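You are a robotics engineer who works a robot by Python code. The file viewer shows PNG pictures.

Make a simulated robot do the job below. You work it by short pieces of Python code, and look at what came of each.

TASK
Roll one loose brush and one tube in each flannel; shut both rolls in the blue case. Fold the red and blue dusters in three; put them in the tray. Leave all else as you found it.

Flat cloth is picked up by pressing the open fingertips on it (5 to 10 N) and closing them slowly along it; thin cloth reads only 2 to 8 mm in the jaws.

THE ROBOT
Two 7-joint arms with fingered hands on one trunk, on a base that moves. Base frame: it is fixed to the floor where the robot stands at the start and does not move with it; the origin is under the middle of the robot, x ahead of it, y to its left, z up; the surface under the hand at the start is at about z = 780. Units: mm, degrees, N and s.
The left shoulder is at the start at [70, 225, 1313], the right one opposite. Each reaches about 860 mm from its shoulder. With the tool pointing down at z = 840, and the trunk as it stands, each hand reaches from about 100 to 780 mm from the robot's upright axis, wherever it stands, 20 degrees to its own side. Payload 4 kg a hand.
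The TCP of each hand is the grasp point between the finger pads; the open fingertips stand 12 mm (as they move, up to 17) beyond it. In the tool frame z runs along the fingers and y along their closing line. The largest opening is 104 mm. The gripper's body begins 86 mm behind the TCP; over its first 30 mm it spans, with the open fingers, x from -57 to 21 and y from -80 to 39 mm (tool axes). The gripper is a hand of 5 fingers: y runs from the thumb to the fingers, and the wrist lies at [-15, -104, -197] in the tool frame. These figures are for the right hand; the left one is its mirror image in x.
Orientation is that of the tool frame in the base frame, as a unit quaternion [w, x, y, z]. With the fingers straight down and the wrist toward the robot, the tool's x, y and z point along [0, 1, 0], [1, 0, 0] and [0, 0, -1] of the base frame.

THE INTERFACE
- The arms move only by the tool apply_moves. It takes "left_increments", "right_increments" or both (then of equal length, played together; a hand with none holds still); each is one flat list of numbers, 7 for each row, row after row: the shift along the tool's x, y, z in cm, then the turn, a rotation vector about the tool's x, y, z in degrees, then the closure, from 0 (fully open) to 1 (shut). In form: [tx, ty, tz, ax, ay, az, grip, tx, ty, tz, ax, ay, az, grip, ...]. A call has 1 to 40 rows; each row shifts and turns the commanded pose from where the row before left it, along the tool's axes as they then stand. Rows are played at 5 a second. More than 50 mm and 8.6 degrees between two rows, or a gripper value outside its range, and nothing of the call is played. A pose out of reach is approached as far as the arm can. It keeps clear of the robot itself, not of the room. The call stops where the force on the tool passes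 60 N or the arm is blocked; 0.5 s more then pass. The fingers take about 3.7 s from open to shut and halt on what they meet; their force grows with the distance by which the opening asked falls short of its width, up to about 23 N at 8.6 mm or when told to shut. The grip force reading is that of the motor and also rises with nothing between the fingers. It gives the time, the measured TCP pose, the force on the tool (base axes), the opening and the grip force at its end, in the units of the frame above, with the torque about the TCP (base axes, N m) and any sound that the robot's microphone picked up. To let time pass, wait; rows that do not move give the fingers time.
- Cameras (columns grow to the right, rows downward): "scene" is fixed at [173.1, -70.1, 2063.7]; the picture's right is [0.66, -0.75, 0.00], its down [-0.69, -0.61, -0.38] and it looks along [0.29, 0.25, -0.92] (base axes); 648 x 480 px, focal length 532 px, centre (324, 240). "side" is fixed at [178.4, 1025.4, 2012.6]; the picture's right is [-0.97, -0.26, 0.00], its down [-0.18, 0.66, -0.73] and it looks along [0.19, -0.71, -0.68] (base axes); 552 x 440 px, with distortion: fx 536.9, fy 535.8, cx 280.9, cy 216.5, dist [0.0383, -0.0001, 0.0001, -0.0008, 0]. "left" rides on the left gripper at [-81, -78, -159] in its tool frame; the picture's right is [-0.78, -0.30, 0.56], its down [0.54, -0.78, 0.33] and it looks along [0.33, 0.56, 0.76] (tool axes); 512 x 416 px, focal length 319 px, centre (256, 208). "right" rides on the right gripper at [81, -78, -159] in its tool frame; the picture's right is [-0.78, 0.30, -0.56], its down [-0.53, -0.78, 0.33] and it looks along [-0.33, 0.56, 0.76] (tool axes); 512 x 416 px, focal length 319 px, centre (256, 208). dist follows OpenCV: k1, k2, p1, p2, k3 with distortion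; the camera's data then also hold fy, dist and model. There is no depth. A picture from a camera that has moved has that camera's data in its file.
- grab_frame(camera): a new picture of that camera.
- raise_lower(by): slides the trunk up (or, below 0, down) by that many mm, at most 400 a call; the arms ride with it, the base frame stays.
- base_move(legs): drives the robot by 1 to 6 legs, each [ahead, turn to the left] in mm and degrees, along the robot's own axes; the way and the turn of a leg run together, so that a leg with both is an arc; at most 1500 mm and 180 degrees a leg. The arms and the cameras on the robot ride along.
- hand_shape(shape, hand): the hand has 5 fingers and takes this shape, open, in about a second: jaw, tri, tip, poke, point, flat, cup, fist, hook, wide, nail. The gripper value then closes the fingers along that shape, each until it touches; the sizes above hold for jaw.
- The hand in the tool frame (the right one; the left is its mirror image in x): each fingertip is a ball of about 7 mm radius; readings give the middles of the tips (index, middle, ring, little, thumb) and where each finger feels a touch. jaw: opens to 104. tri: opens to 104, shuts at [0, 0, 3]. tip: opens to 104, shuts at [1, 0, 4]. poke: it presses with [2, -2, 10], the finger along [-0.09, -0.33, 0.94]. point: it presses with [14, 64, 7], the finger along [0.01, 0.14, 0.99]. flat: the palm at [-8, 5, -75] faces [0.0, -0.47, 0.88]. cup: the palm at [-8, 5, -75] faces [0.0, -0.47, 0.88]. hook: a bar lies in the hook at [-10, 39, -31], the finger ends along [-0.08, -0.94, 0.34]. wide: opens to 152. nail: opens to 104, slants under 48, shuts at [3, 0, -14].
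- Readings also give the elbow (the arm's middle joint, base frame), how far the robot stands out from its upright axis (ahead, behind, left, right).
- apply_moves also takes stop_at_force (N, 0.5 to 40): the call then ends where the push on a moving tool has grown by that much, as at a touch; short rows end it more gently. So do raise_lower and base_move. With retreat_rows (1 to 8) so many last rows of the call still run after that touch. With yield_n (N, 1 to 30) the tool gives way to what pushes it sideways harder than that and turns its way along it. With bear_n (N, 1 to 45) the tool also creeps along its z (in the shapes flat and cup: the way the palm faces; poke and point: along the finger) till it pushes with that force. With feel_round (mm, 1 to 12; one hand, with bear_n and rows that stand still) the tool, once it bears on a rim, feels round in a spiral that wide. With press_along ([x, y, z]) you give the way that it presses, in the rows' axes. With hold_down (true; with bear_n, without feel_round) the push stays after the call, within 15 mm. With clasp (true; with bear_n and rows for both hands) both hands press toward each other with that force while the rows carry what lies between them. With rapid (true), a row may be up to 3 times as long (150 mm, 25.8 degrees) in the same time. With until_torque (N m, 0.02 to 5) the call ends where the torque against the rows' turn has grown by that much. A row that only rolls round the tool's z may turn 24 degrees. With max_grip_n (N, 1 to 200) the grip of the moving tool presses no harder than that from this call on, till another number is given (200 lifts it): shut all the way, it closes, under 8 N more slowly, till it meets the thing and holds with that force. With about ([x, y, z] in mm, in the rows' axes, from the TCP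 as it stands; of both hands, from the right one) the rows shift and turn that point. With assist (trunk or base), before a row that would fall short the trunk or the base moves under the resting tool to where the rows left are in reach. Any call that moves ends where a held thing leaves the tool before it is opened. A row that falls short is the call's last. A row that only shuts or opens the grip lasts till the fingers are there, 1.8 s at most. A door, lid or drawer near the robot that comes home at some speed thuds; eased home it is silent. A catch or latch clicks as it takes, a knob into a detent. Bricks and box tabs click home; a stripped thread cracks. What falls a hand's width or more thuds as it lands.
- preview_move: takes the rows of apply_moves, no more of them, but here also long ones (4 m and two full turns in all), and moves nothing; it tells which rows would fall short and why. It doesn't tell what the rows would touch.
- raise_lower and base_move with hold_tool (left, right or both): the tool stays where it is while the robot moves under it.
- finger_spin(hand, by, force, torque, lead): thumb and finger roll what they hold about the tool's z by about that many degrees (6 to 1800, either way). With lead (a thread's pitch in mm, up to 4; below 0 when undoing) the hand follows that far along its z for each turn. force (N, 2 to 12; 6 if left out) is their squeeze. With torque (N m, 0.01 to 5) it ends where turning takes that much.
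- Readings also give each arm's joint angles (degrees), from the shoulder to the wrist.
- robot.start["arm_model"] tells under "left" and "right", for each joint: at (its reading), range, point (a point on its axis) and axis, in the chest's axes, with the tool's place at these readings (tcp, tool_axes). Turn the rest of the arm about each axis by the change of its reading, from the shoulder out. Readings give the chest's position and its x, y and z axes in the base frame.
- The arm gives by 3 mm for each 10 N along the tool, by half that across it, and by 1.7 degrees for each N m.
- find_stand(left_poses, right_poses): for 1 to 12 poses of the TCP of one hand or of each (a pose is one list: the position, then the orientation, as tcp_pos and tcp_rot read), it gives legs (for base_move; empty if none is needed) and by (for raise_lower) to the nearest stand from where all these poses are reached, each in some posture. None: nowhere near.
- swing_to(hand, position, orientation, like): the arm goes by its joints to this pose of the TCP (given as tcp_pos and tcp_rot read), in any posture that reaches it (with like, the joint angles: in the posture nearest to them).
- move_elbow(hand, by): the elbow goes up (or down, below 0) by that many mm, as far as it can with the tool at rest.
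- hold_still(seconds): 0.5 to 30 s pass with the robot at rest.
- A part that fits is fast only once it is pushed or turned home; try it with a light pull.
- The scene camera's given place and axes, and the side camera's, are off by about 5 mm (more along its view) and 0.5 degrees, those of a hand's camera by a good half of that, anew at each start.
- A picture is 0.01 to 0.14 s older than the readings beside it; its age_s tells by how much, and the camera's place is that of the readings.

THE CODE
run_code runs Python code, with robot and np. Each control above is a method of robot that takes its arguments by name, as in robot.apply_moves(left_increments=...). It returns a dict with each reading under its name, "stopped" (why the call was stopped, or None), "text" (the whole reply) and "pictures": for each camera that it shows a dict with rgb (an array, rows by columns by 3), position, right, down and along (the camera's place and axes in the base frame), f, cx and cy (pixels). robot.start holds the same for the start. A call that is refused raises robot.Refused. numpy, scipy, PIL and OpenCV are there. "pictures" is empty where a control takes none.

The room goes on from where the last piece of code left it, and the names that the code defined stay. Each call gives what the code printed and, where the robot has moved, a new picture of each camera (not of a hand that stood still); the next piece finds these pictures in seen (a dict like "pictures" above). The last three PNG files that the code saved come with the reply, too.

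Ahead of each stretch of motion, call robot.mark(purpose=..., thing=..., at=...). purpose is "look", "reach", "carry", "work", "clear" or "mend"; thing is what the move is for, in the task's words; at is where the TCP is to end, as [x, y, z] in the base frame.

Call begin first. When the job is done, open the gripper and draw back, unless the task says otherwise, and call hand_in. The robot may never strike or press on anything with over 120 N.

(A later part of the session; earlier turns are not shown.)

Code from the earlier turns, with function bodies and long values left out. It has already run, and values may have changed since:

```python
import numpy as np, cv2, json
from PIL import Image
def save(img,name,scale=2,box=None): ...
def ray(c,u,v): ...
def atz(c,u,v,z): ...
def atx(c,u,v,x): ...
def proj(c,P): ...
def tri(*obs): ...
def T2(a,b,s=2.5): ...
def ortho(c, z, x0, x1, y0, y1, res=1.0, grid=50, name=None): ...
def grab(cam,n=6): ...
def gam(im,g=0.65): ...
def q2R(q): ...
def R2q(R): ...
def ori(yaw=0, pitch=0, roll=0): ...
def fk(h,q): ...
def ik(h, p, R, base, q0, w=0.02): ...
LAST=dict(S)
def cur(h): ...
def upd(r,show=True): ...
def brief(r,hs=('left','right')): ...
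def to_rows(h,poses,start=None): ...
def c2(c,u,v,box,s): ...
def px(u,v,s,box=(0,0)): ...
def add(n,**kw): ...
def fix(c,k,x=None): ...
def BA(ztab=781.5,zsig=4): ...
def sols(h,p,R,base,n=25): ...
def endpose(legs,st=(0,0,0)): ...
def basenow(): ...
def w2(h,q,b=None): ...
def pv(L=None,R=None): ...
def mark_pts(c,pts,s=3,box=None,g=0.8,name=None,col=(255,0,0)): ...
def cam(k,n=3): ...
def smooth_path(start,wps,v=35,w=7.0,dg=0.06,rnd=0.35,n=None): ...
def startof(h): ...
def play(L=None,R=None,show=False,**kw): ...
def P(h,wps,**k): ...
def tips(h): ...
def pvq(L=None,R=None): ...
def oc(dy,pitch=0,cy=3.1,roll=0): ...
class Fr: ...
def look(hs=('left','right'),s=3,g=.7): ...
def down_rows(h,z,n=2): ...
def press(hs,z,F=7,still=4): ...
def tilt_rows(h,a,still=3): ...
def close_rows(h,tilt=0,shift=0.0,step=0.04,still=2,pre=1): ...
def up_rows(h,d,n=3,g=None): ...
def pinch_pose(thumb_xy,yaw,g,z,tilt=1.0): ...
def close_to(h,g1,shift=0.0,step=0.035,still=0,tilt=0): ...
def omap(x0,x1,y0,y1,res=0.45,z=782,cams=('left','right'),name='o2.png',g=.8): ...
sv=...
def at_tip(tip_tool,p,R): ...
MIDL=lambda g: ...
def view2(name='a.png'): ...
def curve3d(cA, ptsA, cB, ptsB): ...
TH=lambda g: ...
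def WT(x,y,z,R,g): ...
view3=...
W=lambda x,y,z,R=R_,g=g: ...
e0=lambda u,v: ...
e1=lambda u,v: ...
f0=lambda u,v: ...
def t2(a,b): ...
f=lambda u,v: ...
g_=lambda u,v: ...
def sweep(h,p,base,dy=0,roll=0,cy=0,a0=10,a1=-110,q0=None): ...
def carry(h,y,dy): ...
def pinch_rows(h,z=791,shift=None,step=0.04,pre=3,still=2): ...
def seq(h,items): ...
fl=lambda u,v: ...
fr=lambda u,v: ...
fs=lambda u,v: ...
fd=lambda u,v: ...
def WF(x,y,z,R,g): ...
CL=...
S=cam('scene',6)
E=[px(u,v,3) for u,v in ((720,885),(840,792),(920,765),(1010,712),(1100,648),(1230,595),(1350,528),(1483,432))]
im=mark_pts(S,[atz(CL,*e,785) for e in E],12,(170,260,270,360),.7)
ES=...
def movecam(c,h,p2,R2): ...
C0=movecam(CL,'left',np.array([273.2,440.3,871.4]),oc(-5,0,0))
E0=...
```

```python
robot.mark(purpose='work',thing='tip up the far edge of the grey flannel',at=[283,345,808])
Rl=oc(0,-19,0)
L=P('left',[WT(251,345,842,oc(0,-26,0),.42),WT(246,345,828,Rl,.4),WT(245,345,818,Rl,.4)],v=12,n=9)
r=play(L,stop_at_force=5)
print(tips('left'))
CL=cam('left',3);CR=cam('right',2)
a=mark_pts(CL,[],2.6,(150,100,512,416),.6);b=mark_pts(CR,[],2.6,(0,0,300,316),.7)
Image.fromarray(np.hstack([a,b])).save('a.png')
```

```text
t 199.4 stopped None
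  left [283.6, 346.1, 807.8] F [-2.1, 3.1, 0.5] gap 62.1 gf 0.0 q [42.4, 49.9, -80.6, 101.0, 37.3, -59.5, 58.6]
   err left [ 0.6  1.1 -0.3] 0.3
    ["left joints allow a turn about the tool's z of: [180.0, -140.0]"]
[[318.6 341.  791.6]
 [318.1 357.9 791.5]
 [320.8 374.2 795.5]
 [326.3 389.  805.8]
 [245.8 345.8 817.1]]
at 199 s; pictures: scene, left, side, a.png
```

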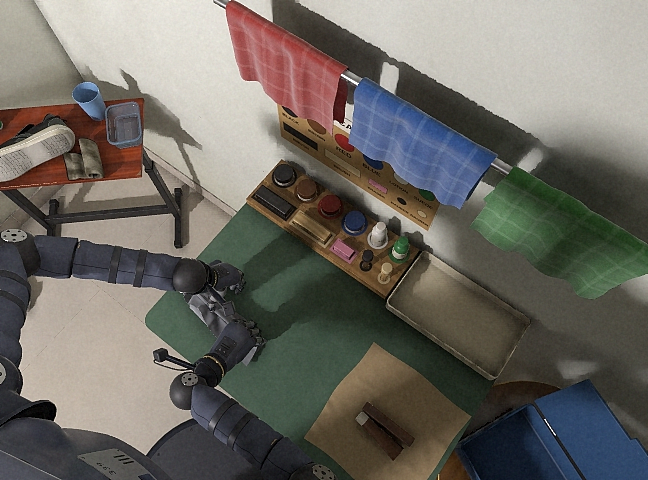

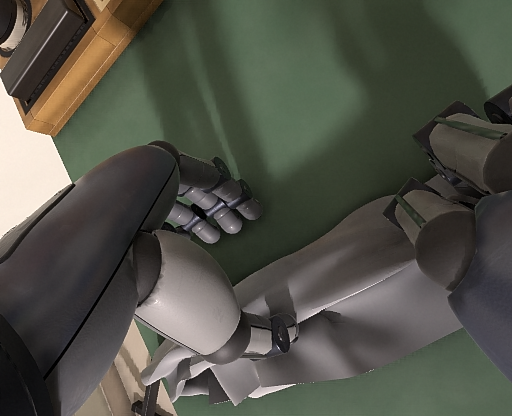

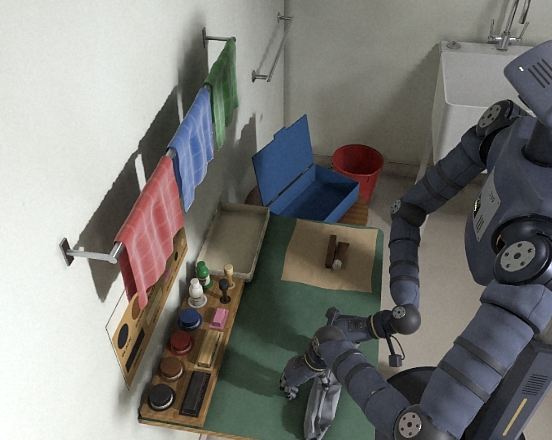

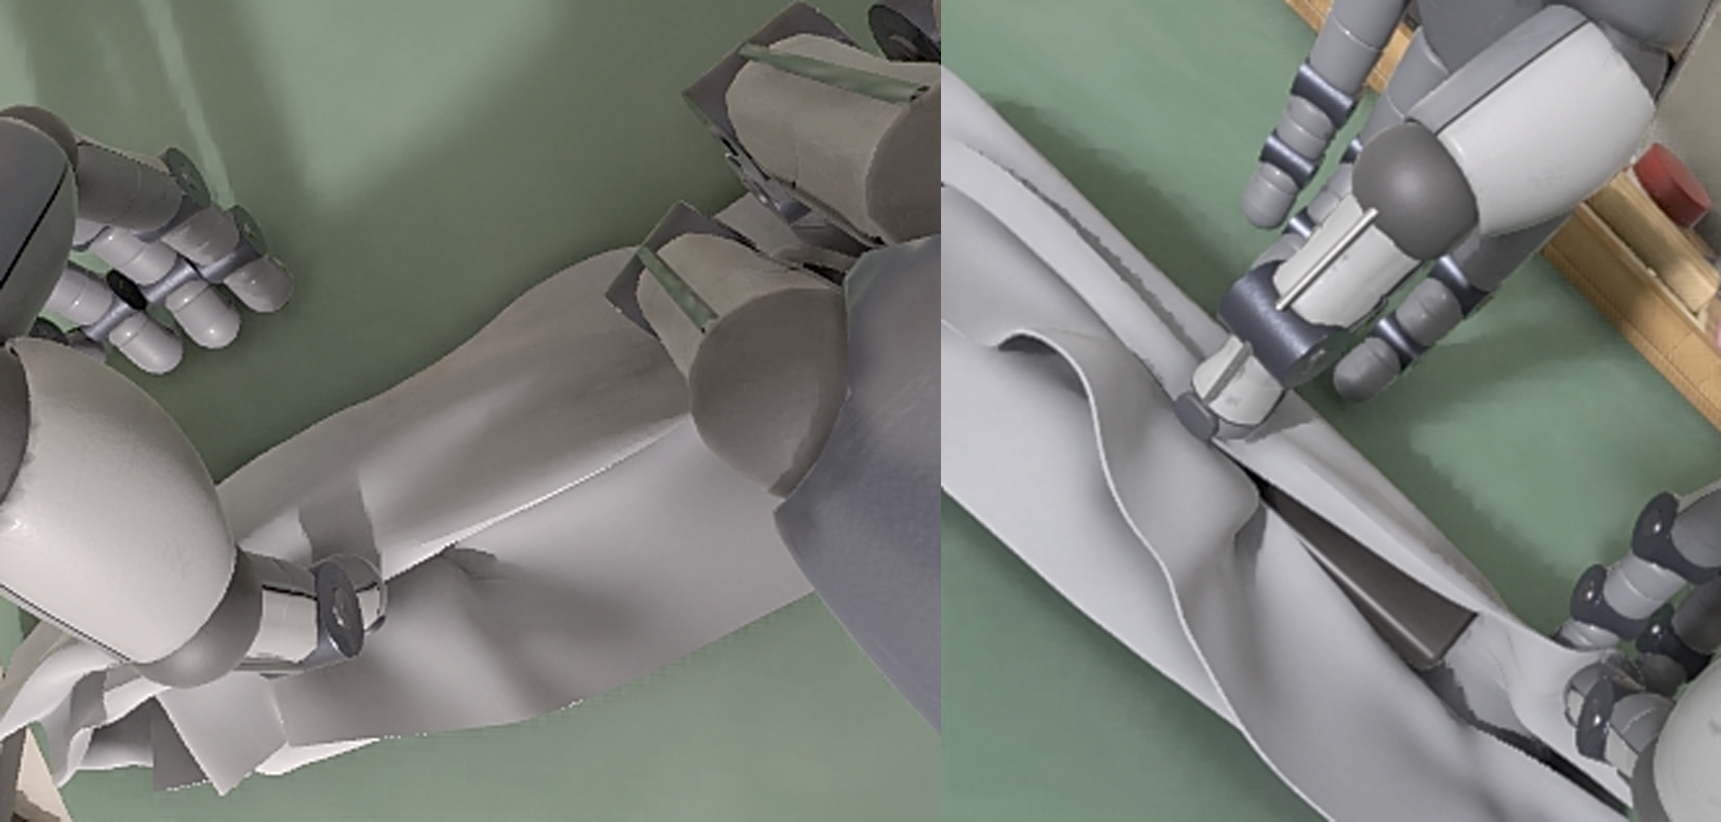

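```python
E=[px(u,v,2.6,(150,100)) for u,v in ((240,470),(330,412),(400,382),(470,337),(540,278),(630,245))]
print(CL['position'])
for z in (786,800): print(z,[atz(CL,*e,z)[:2].round(0).tolist() for e in E])
D=cam('side',6);S=cam('scene',6)
a=mark_pts(S,[],9,(170,260,270,360),.7);b=mark_pts(D,[],10,(270,350,360,440),.7)
Image.fromarray(np.hstack([a,b])).save('a.png')
print(LAST['text'])
```

```text
[261.9 265.2 982.9]
786 [[285.0, 374.0], [286.0, 344.0], [283.0, 324.0], [284.0, 303.0], [287.0, 282.0], [283.0, 262.0]]
800 [[283.0, 366.0], [284.0, 338.0], [281.0, 319.0], [282.0, 300.0], [285.0, 281.0], [281.0, 263.0]]
t: 199.4
left_tcp_pos: [283.6, 346.1, 807.8]
left_tcp_rot: [-0.118, 0.696, 0.698, -0.115]
left_wrist_force: [-2.1, 3.1, 0.5]
left_wrist_torque: [-0.23, -0.15, -0.11]
left_finger_gap: 62.1
left_gripper_force: 0.0
left_shape: jaw
left_fingertips: [[-5.2, 38.3, 3.9], [11.7, 38.0, 4.2], [28.0, 39.3, -0.4], [42.8, 41.2, -11.8], [-0.2, -38.8, 3.5]]
left_joint angles: [42.4, 49.9, -80.6, 101.0, 37.3, -59.5, 58.6]
left_elbow: [57.0, 573.0, 1148.0]
right_tcp_pos: [254.0, 243.1, 818.6]
right_tcp_rot: [0.134, 0.626, 0.761, 0.107]
right_wrist_force: [-1.9, 1.3, 1.8]
right_wrist_torque: [-0.14, -0.08, -0.01]
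right_finger_gap: 3.5
right_gripper_force: 23.0
right_shape: jaw
right_fingertips: [[9.2, 10.0, 3.9], [-11.0, 8.2, 2.5], [-27.6, 4.6, -0.3], [-42.8, 5.6, -11.9], [1.2, 0.8, -1.0]]
right_joint angles: [32.9, -0.1, -98.0, 84.6, -23.8, -85.2, 92.5]
right_elbow: [123.0, -93.0, 1035.0]
left joints allow a turn about the tool's z of: [180.0, -140.0]
trunk travel left (down, up): [-808.0, 132.0]
robot x, y, heading: [-140.7, 91.5, 3.9]
stands out: [520.0, 270.0, 540.0, 310.0]
chest position: [-136.7, 94.7, 1313.6]
chest axes: [[0.9977, 0.0677, -0.0002], [-0.0677, 0.9977, -0.0002], [0.0001, 0.0002, 1.0]]
at 199 s; pictures: a.png
```

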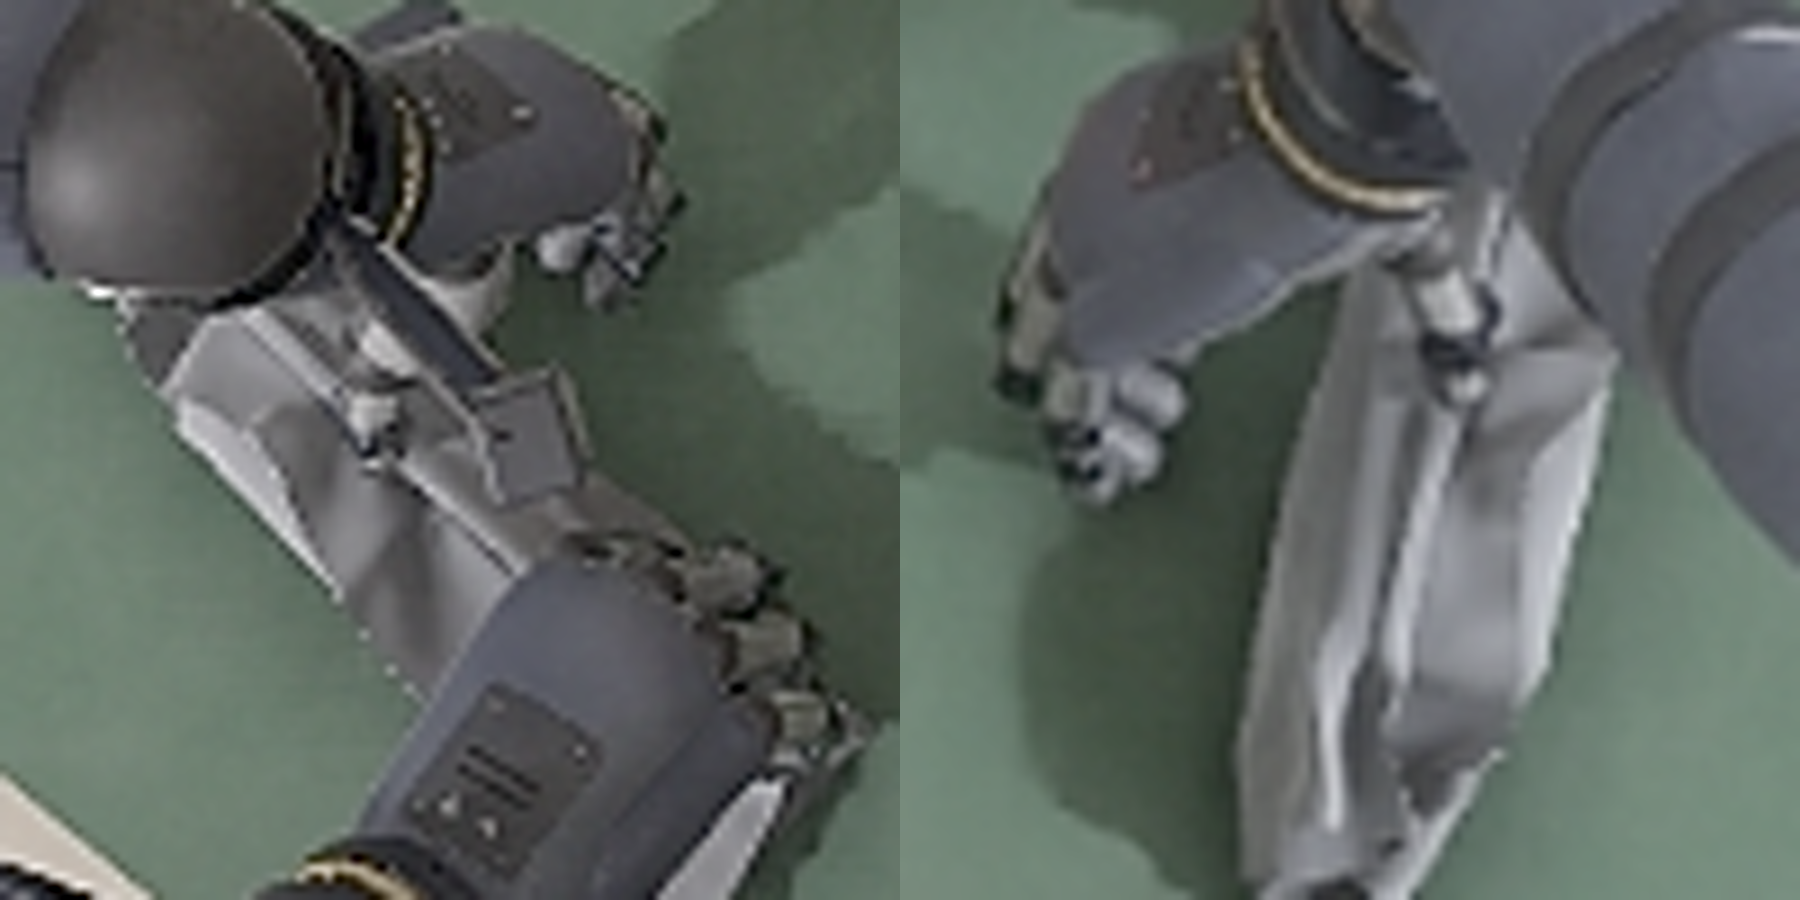

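```python
robot.mark(purpose='work',thing='raise the far edge of the grey flannel',at=[273,345,803])
A=oc(0,-19,0);B=oc(0,-11,0)
L=P('left',[WT(250,345,831,A,.4),WT(264,345,832,A,.4),WT(263,345,823,A,.4)],v=10,n=6)
L+=[WT(258,345,822.5,A,.4),WT(252,345,821,oc(0,-18,0),.4),WT(247,345,817.5,oc(0,-16,0),.4),WT(242,345,814.5,oc(0,-14,0),.4),WT(238,345,812,oc(0,-12,0),.4),WT(235,345,811,B,.4)]
Rr=oc(11,20,0)
R=[(np.array([254,243,820.]),Rr,1)]*6+[(np.array([254-2.5*i,243,820.]),Rr,1) for i in range(1,7)]
r=play(L,R,stop_at_force=9)
print(tips('left'))
CL=cam('left',3);CR=cam('right',2)
a=mark_pts(CL,[],2.6,(150,100,512,416),.6);b=mark_pts(CR,[],2.6,(0,0,300,316),.7)
Image.fromarray(np.hstack([a,b])).save('a.png')
sv((270,350,360,440),9,'b.png')
```

```text
t 202.5 stopped None
  left [273.9, 346.2, 806.2] F [-1.6, 2.6, -0.6] gap 62.1 gf 0.0 q [37.6, 53.0, -80.8, 106.6, 22.8, -55.8, 67.8]
  right [239.0, 242.7, 818.9] F [0.2, 0.8, -1.0] gap 3.5 gf 22.7 q [31.5, -0.1, -98.7, 85.8, -25.1, -86.8, 92.7]
   err left [-0.2  1.2 -0.3] 0.5
   err right [ 0.  -0.3 -1.1] 0.4
    ["left joints allow a turn about the tool's z of: [40.0, -130.0]", "right joints allow a turn about the tool's z of: [20.0, -110.0]"]
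[[310.8 341.1 795.2]
 [310.4 358.  795.1]
 [312.5 374.3 799.5]
 [316.5 389.1 810.4]
 [235.1 345.9 810. ]]
at 203 s; pictures: scene, right, left, side, a.png, b.png
```

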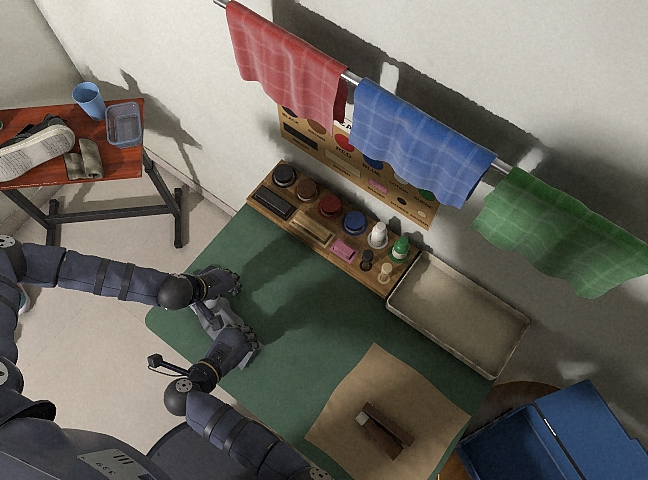

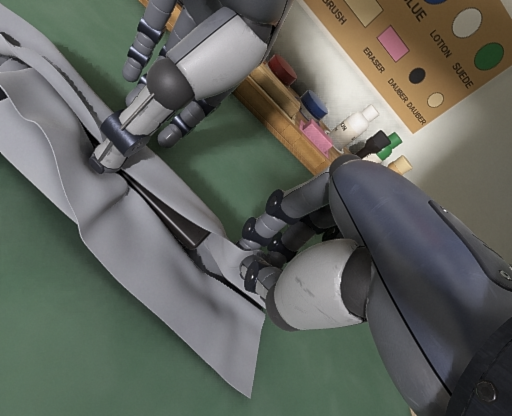

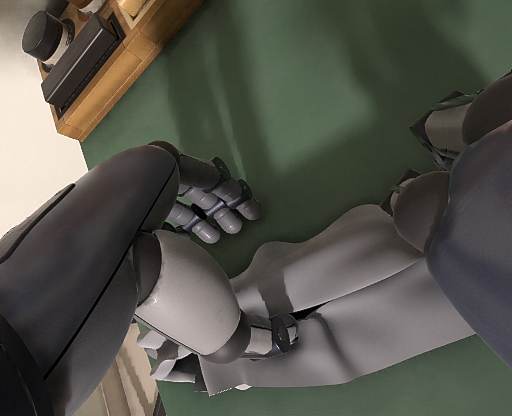

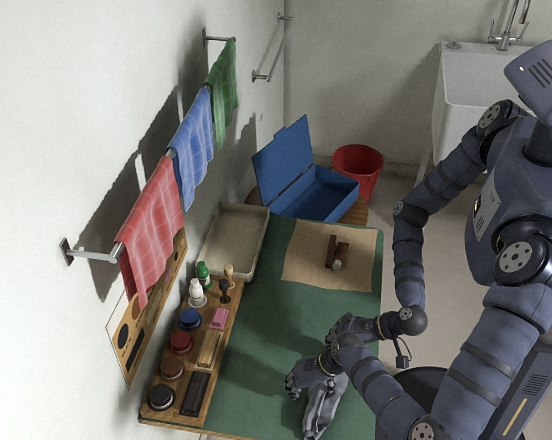

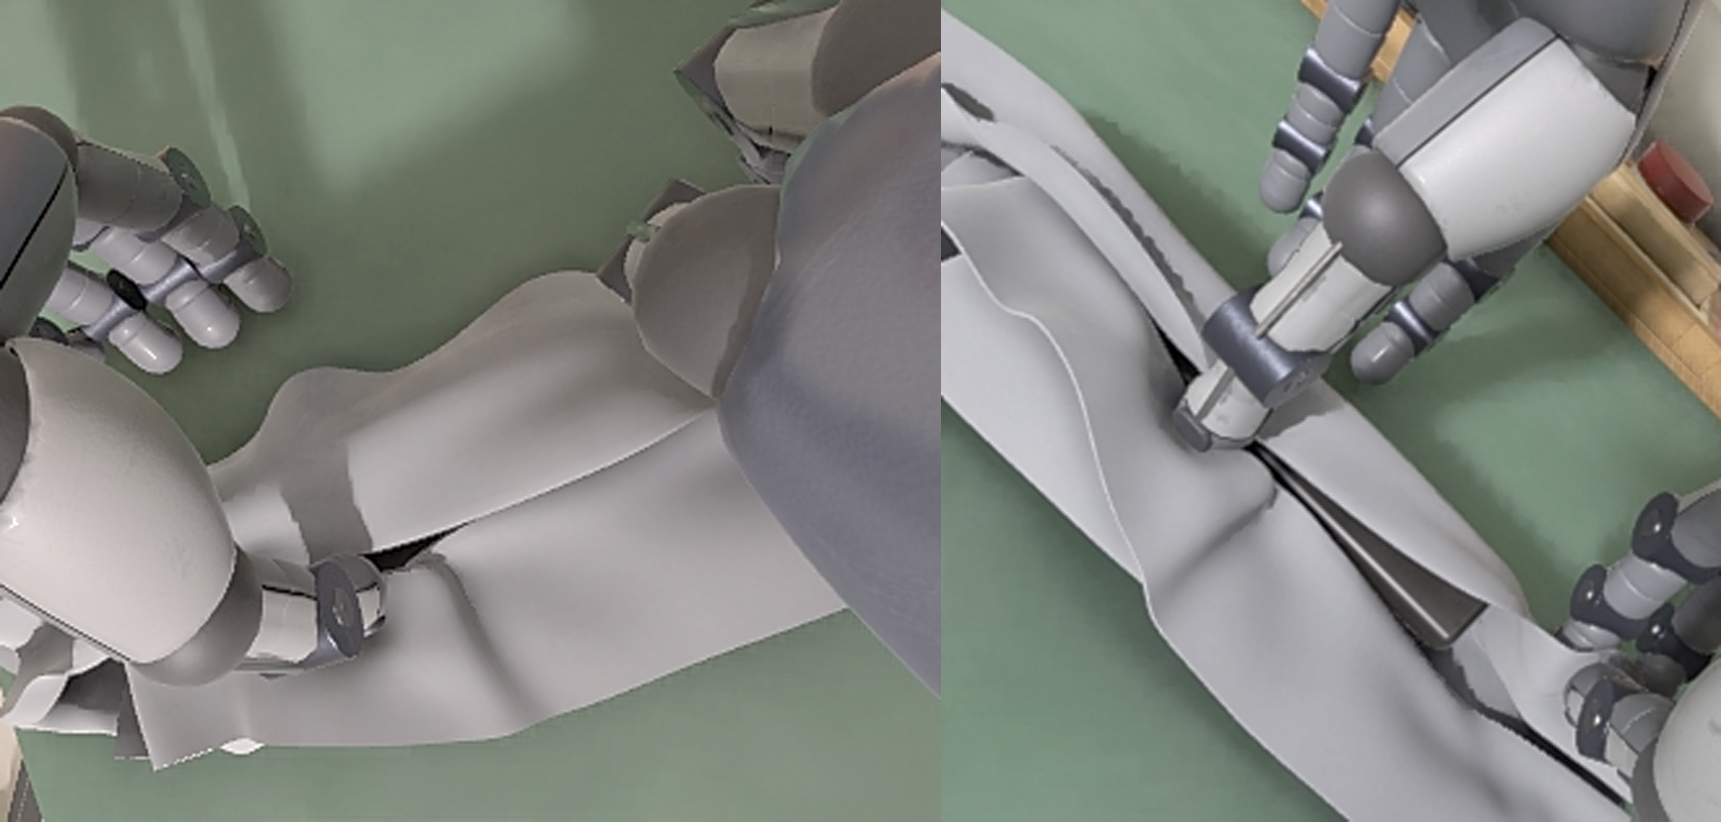

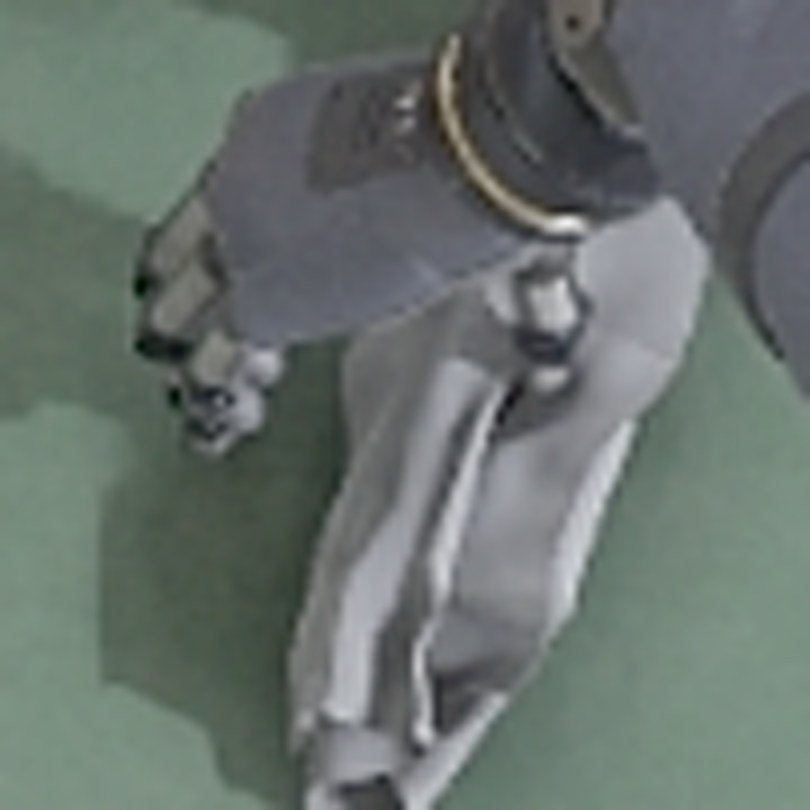

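```python
D=cam('side',6)
fl=lambda u,v:px(u,v,2.6,(150,100))
E=[fl(u,v) for u,v in ((210,465),(255,435),(275,392),(315,368),(390,372),(450,338),(510,290),(565,270))]
ED=[px(u,v,9,(270,350)) for u,v in ((290,690),(295,630),(320,540),(345,470),(351,445),(343,400),(342,360),(358,325))]
print(CL['position'])
for z in (786,800,812): print(z,[atz(CL,*e,z)[:2].round(0).tolist() for e in E],'\n   side',[atz(D,*e,z)[:2].round(0).tolist() for e in ED])
save(gam(D['rgb'],.7),'a.png',14,(290,375,345,435))
```

```text
[227.  265.4 976.3]
786 [[283.0, 382.0], [284.0, 365.0], [291.0, 355.0], [290.0, 342.0], [279.0, 324.0], [279.0, 307.0], [281.0, 289.0], [278.0, 277.0]] 
   side [[285.0, 440.0], [287.0, 423.0], [287.0, 397.0], [285.0, 376.0], [285.0, 369.0], [290.0, 356.0], [293.0, 345.0], [291.0, 333.0]]
800 [[279.0, 373.0], [279.0, 358.0], [286.0, 348.0], [286.0, 336.0], [275.0, 320.0], [275.0, 304.0], [277.0, 288.0], [275.0, 276.0]] 
   side [[284.0, 446.0], [286.0, 430.0], [285.0, 404.0], [283.0, 384.0], [283.0, 376.0], [288.0, 364.0], [291.0, 353.0], [289.0, 341.0]]
812 [[275.0, 366.0], [276.0, 352.0], [282.0, 343.0], [282.0, 331.0], [272.0, 316.0], [272.0, 302.0], [274.0, 286.0], [271.0, 275.0]] 
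   side [[283.0, 452.0], [285.0, 436.0], [284.0, 411.0], [282.0, 390.0], [282.0, 383.0], [287.0, 370.0], [290.0, 359.0], [288.0, 348.0]]
at 203 s; pictures: a.png
```

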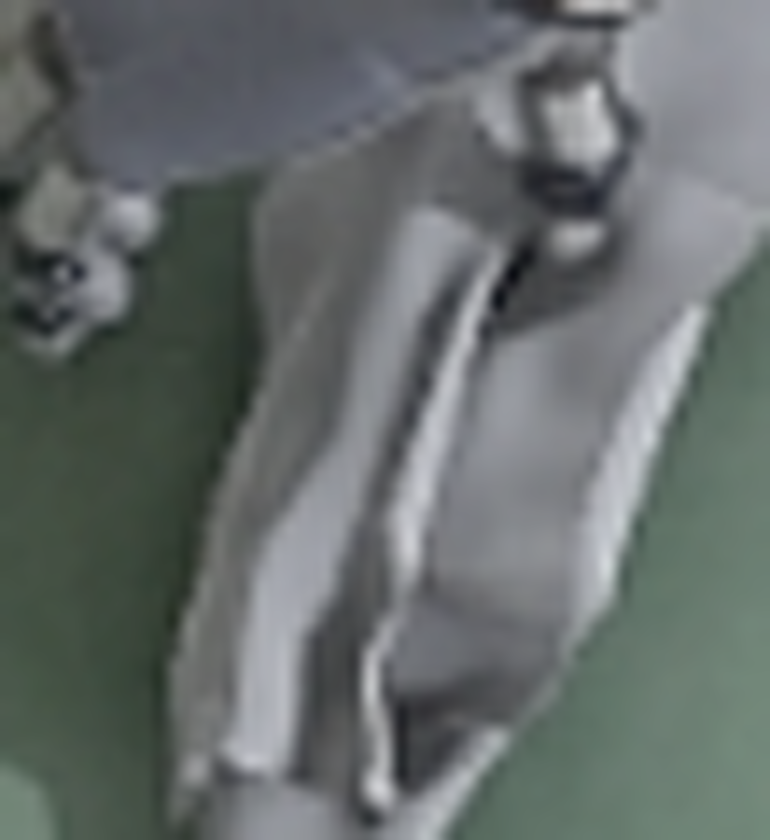

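```python
robot.mark(purpose='mend',thing='lay the far part of the grey flannel flat again',at=[330,360,808])
A=oc(0,-21,0);g=0.18
L=P('left',[WT(226,350,832,oc(0,-15,0),.35),WF(283,369,816,A,g),WF(283,369,803,A,g),WF(288,369,792,A,g),WF(289,369,787.5,A,g)],v=14,n=12)
Rr=oc(11,20,0)
R=P('right',[((250,243,826),Rr,1),((266,243,824),Rr,1)],n=12)
if pvq(L,R):
    play(L,R,stop_at_force=10)
    print(tips('left'))
    CL=cam('left',2);save(gam(CL['rgb'],.6),'a.png',3.5,(150,100,512,416))
```

```text
PREVIEW 12 every row is in reach
t 206.0 stopped None
  left [245.1, 358.9, 809.1] F [-2.2, 2.5, 1.8] gap 83.8 gf 0.1 q [39.9, 54.9, -81.0, 106.7, 36.8, -59.2, 60.0]
  right [265.7, 242.7, 822.6] F [-3.0, -0.1, 0.8] gap 3.5 gf 23.0 q [34.2, 0.2, -97.4, 84.5, -22.5, -84.5, 92.0]
   err left [1.  0.9 0.1] 0.3
   err right [-0.3 -0.3 -1.4] 0.4
    ["left joints allow a turn about the tool's z of: [200.0, -130.0]", "right joints allow a turn about the tool's z of: [20.0, -100.0]"]
[[289.4 353.3 788. ]
 [290.4 368.9 787.4]
 [291.6 386.5 789.8]
 [295.3 401.5 806. ]
 [196.3 360.3 824.4]]
at 206 s; pictures: scene, right, left, side, a.png
```

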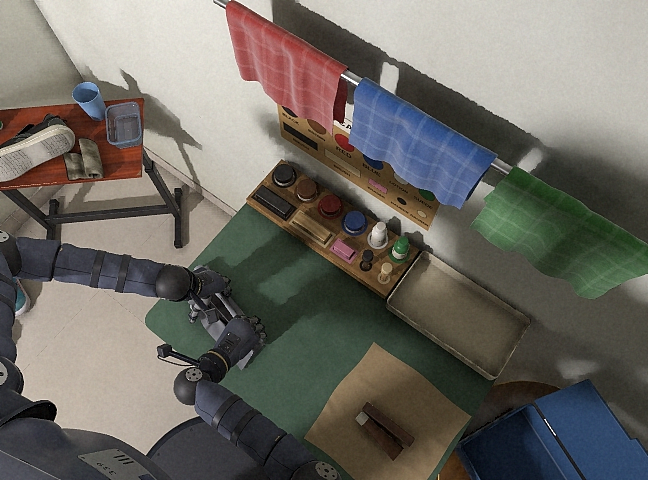

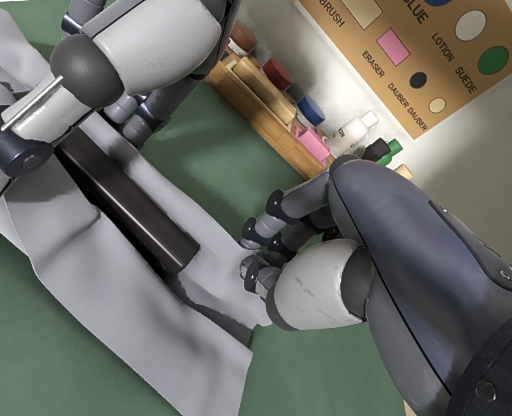

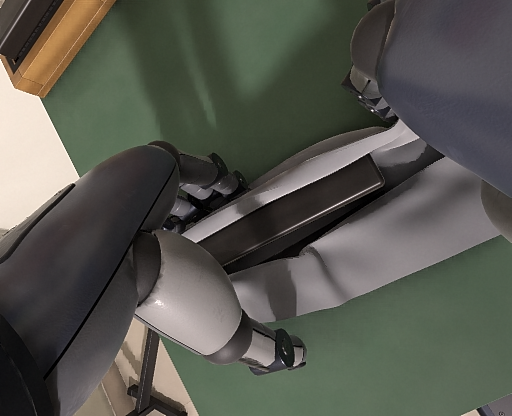

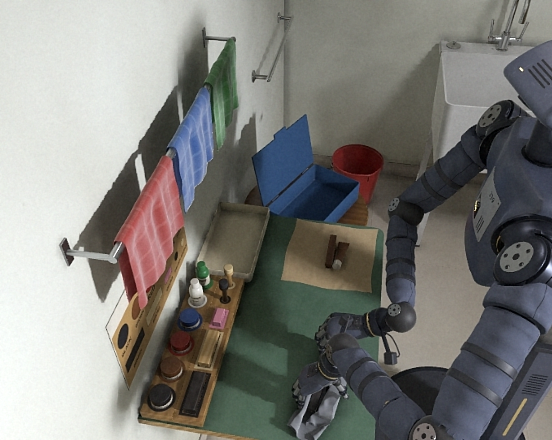

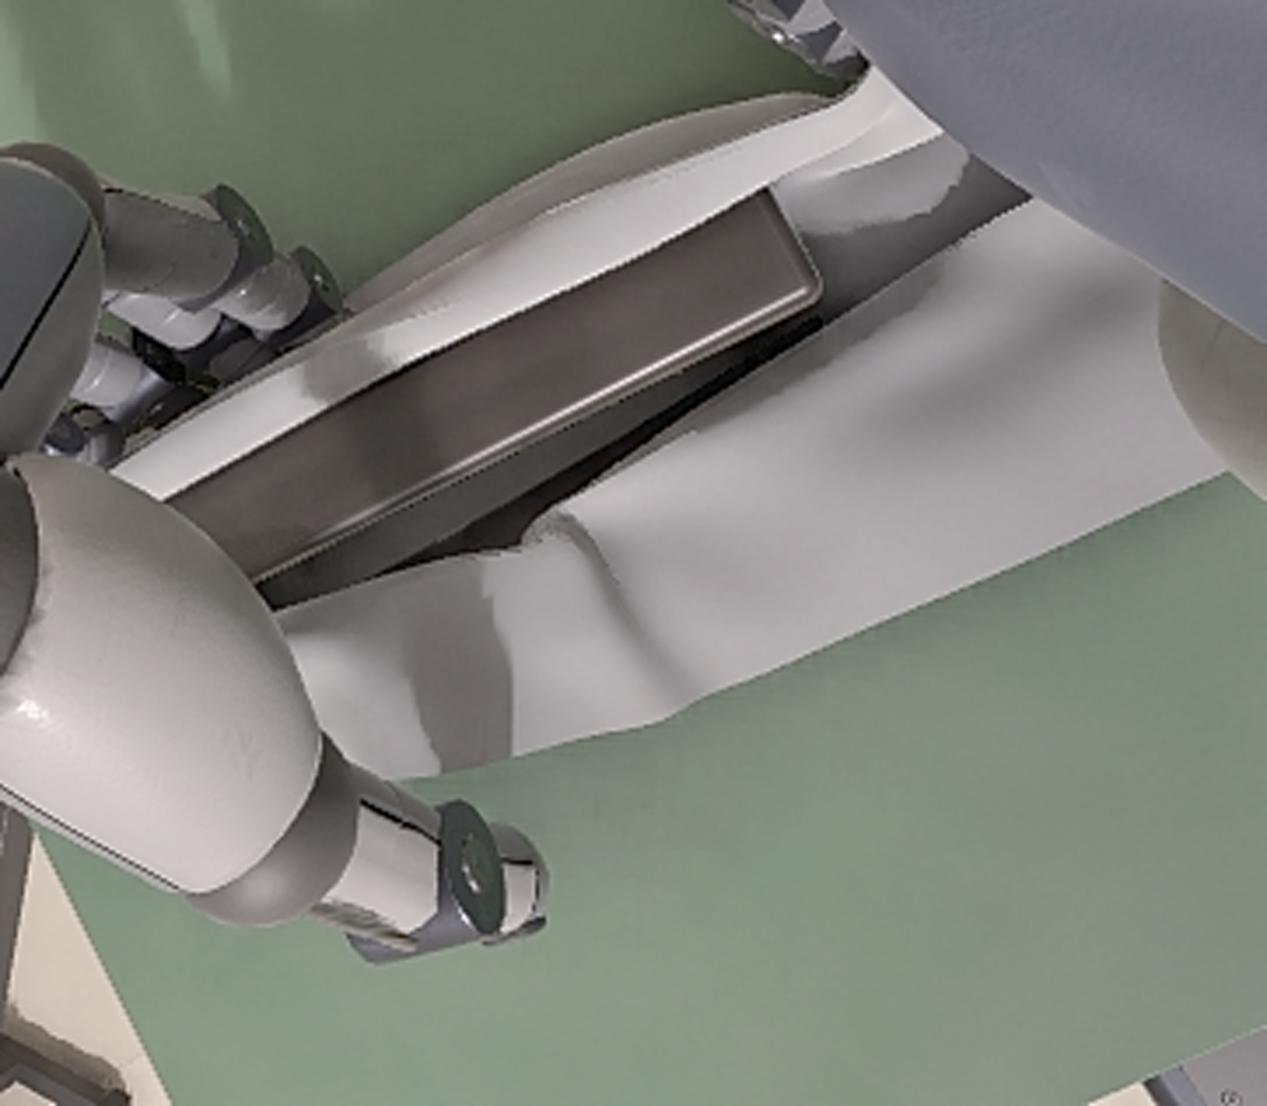

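```python
A=oc(0,-21,0);g=0.18
L=[WF(289,369,786.3,A,g)]*1+[WF(289+80*(i+1)/10,369,786.3,A,g) for i in range(10)]
R=[(np.array([266,243,824.]),Rr,1)]+[(np.array([266+58*(i+1)/10,243,824-24*((i+1)/10)**2]),Rr,1) for i in range(10)]
if pvq(L,R):
    play(L,R)
    print(tips('left'))
    CL=cam('left',2);CR=cam('right',2)
    a=mark_pts(CL,[],2.6,(150,100,512,416),.6);b=mark_pts(CR,[],2.6,(0,100,300,416),.7)
    Image.fromarray(np.hstack([a,b])).save('a.png')
    sv((260,340,360,440),8,'b.png')
```

```text
PREVIEW 11 every row is in reach
t 208.5 stopped None
  left [324.9, 359.1, 807.8] F [-3.5, 1.6, 1.0] gap 84.1 gf 0.1 q [46.7, 46.5, -80.3, 91.4, 45.7, -58.0, 50.3]
  right [323.8, 242.2, 798.0] F [-2.4, 1.0, 1.5] gap 3.5 gf 23.3 q [37.0, -1.1, -95.3, 73.3, -20.3, -73.9, 93.5]
   err left [ 0.8  1.1 -0. ] 0.2
   err right [-0.2 -0.8 -2. ] 0.4
    ["left joints allow a turn about the tool's z of: [110.0, -130.0]", "right joints allow a turn about the tool's z of: [20.0, -90.0]"]
[[369.1 353.3 786.6]
 [369.  370.1 787.4]
 [371.4 386.5 788.4]
 [375.2 401.5 804.5]
 [276.1 360.7 823.3]]
at 209 s; pictures: scene, right, left, side, a.png, b.png
```

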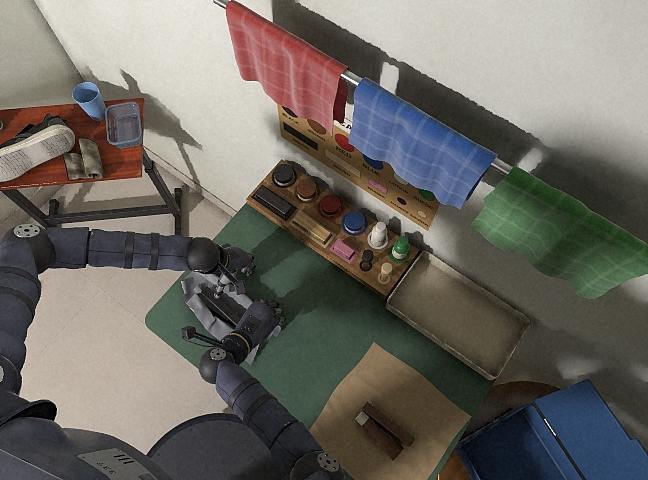

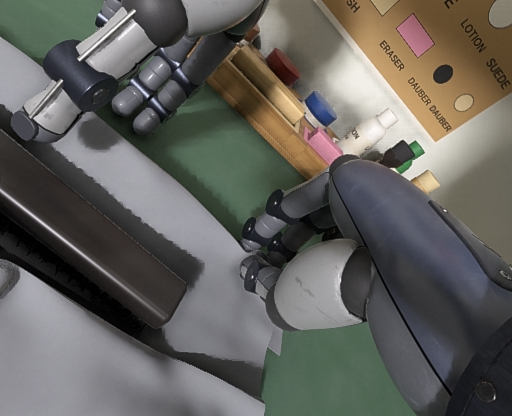

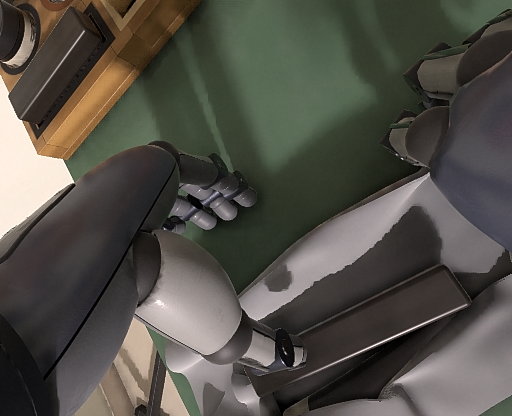

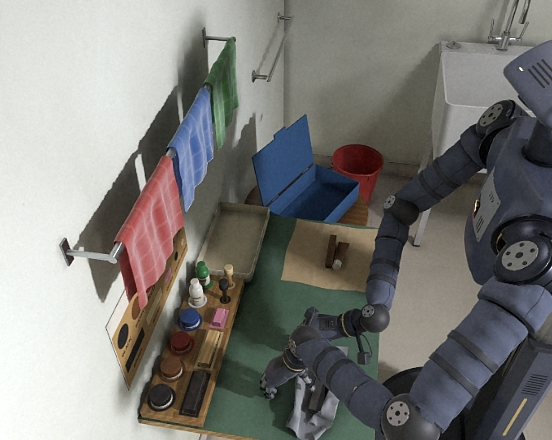

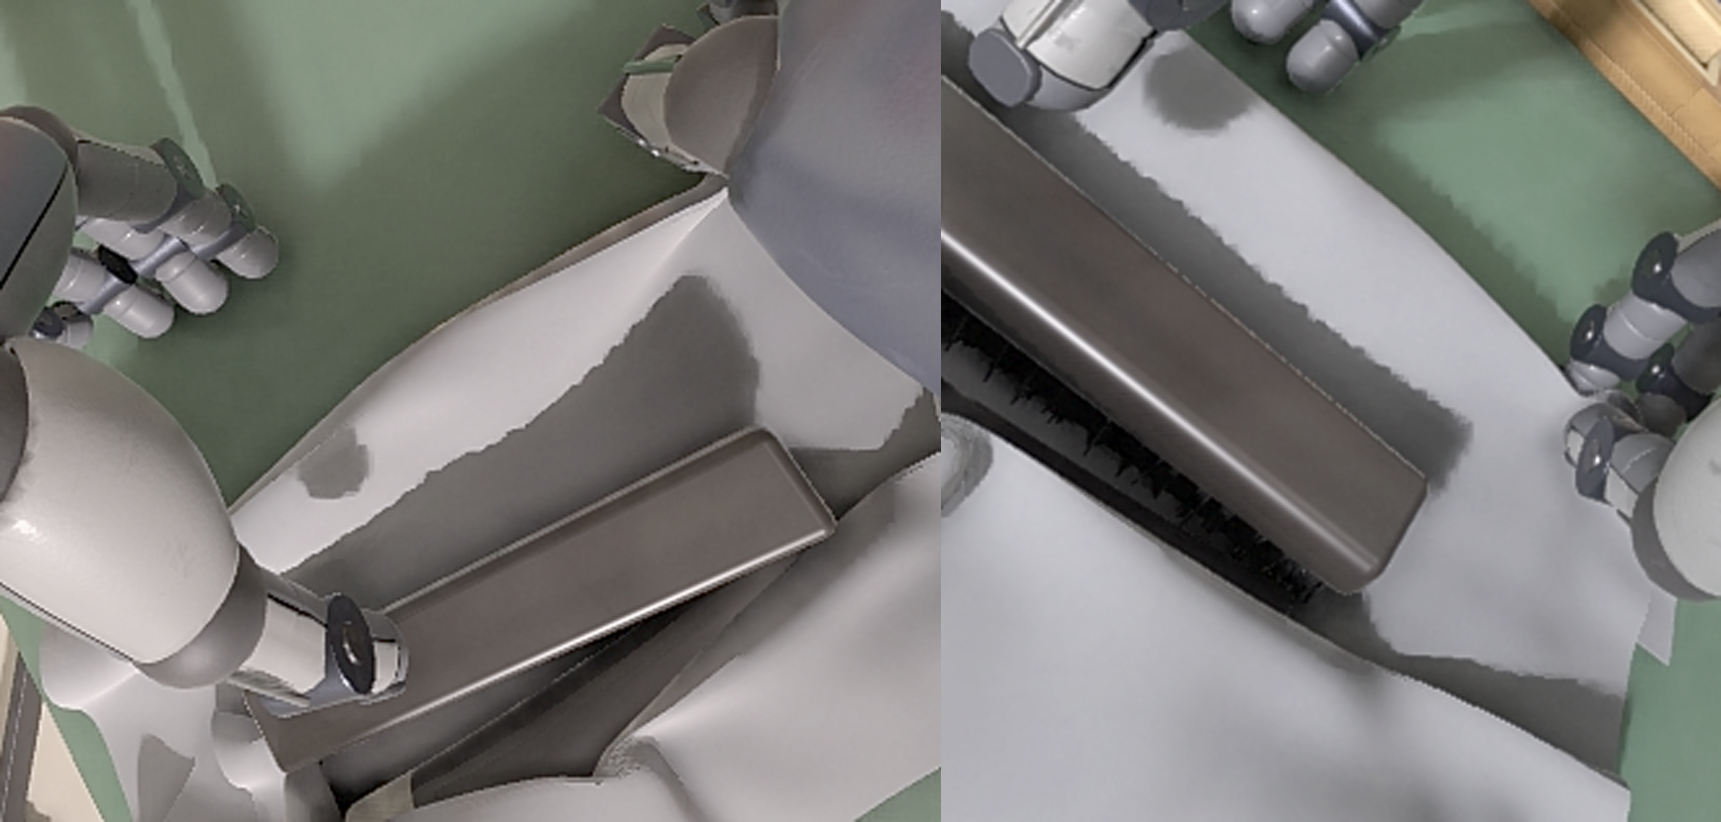

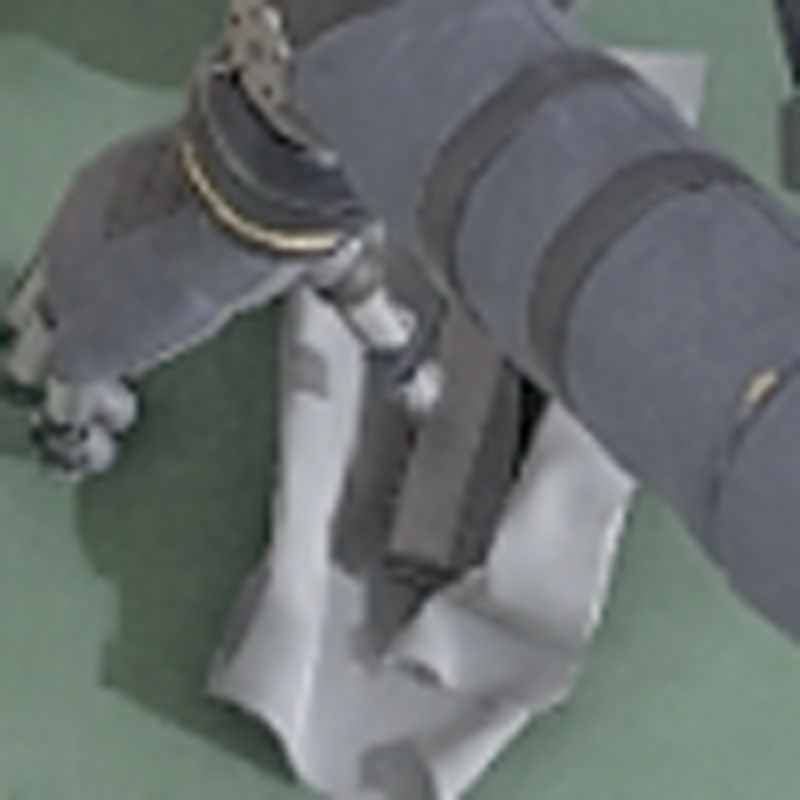

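```python
robot.mark(purpose='mend',thing='far corners of the grey flannel',at=[330,440,845])
L=P('left',[WF(365,380,825,oc(0,-14,0),.25),((325,438,850),oc(-9,2,0),.6)],n=10)
p0=np.array([324,243,800.])
R=[(p0+[0,0,2],Rr,.9),(p0+[-2,0,4],Rr,.8),(p0+[-3,0,5],Rr,.72)]
R+=smooth_path((p0+[-3,0,5],Rr,.72),[((318,241,832),oc(10,12,0),.66),((325,232,850),oc(9,2,0),.6)],n=7)
if pvq(L,R):
    play(L,R)
    view3();omap(180,410,170,490,0.42,z=785)
    sv((260,330,370,440),8,'b.png')
```

```text
PREVIEW 10 every row is in reach
t 210.9 stopped None
  left [325.3, 439.6, 850.3] F [-1.5, 1.2, 1.0] gap 40.3 gf 0.0 q [37.7, 65.9, -76.0, 103.4, 24.0, -32.8, 54.9]
  right [325.2, 231.4, 848.2] F [-1.6, 1.0, -1.4] gap 40.6 gf 0.0 q [42.1, 2.5, -84.0, 83.9, 4.0, -79.0, 79.0]
   err left [0.3 1.6 0.3] 0.5
   err right [ 0.2 -0.6 -1.8] 0.4
    ["left joints allow a turn about the tool's z of: [20.0, -150.0]", "right joints allow a turn about the tool's z of: [30.0, -70.0]"]
at 211 s; pictures: scene, right, left, side, a.png, o2.png, b.png
```

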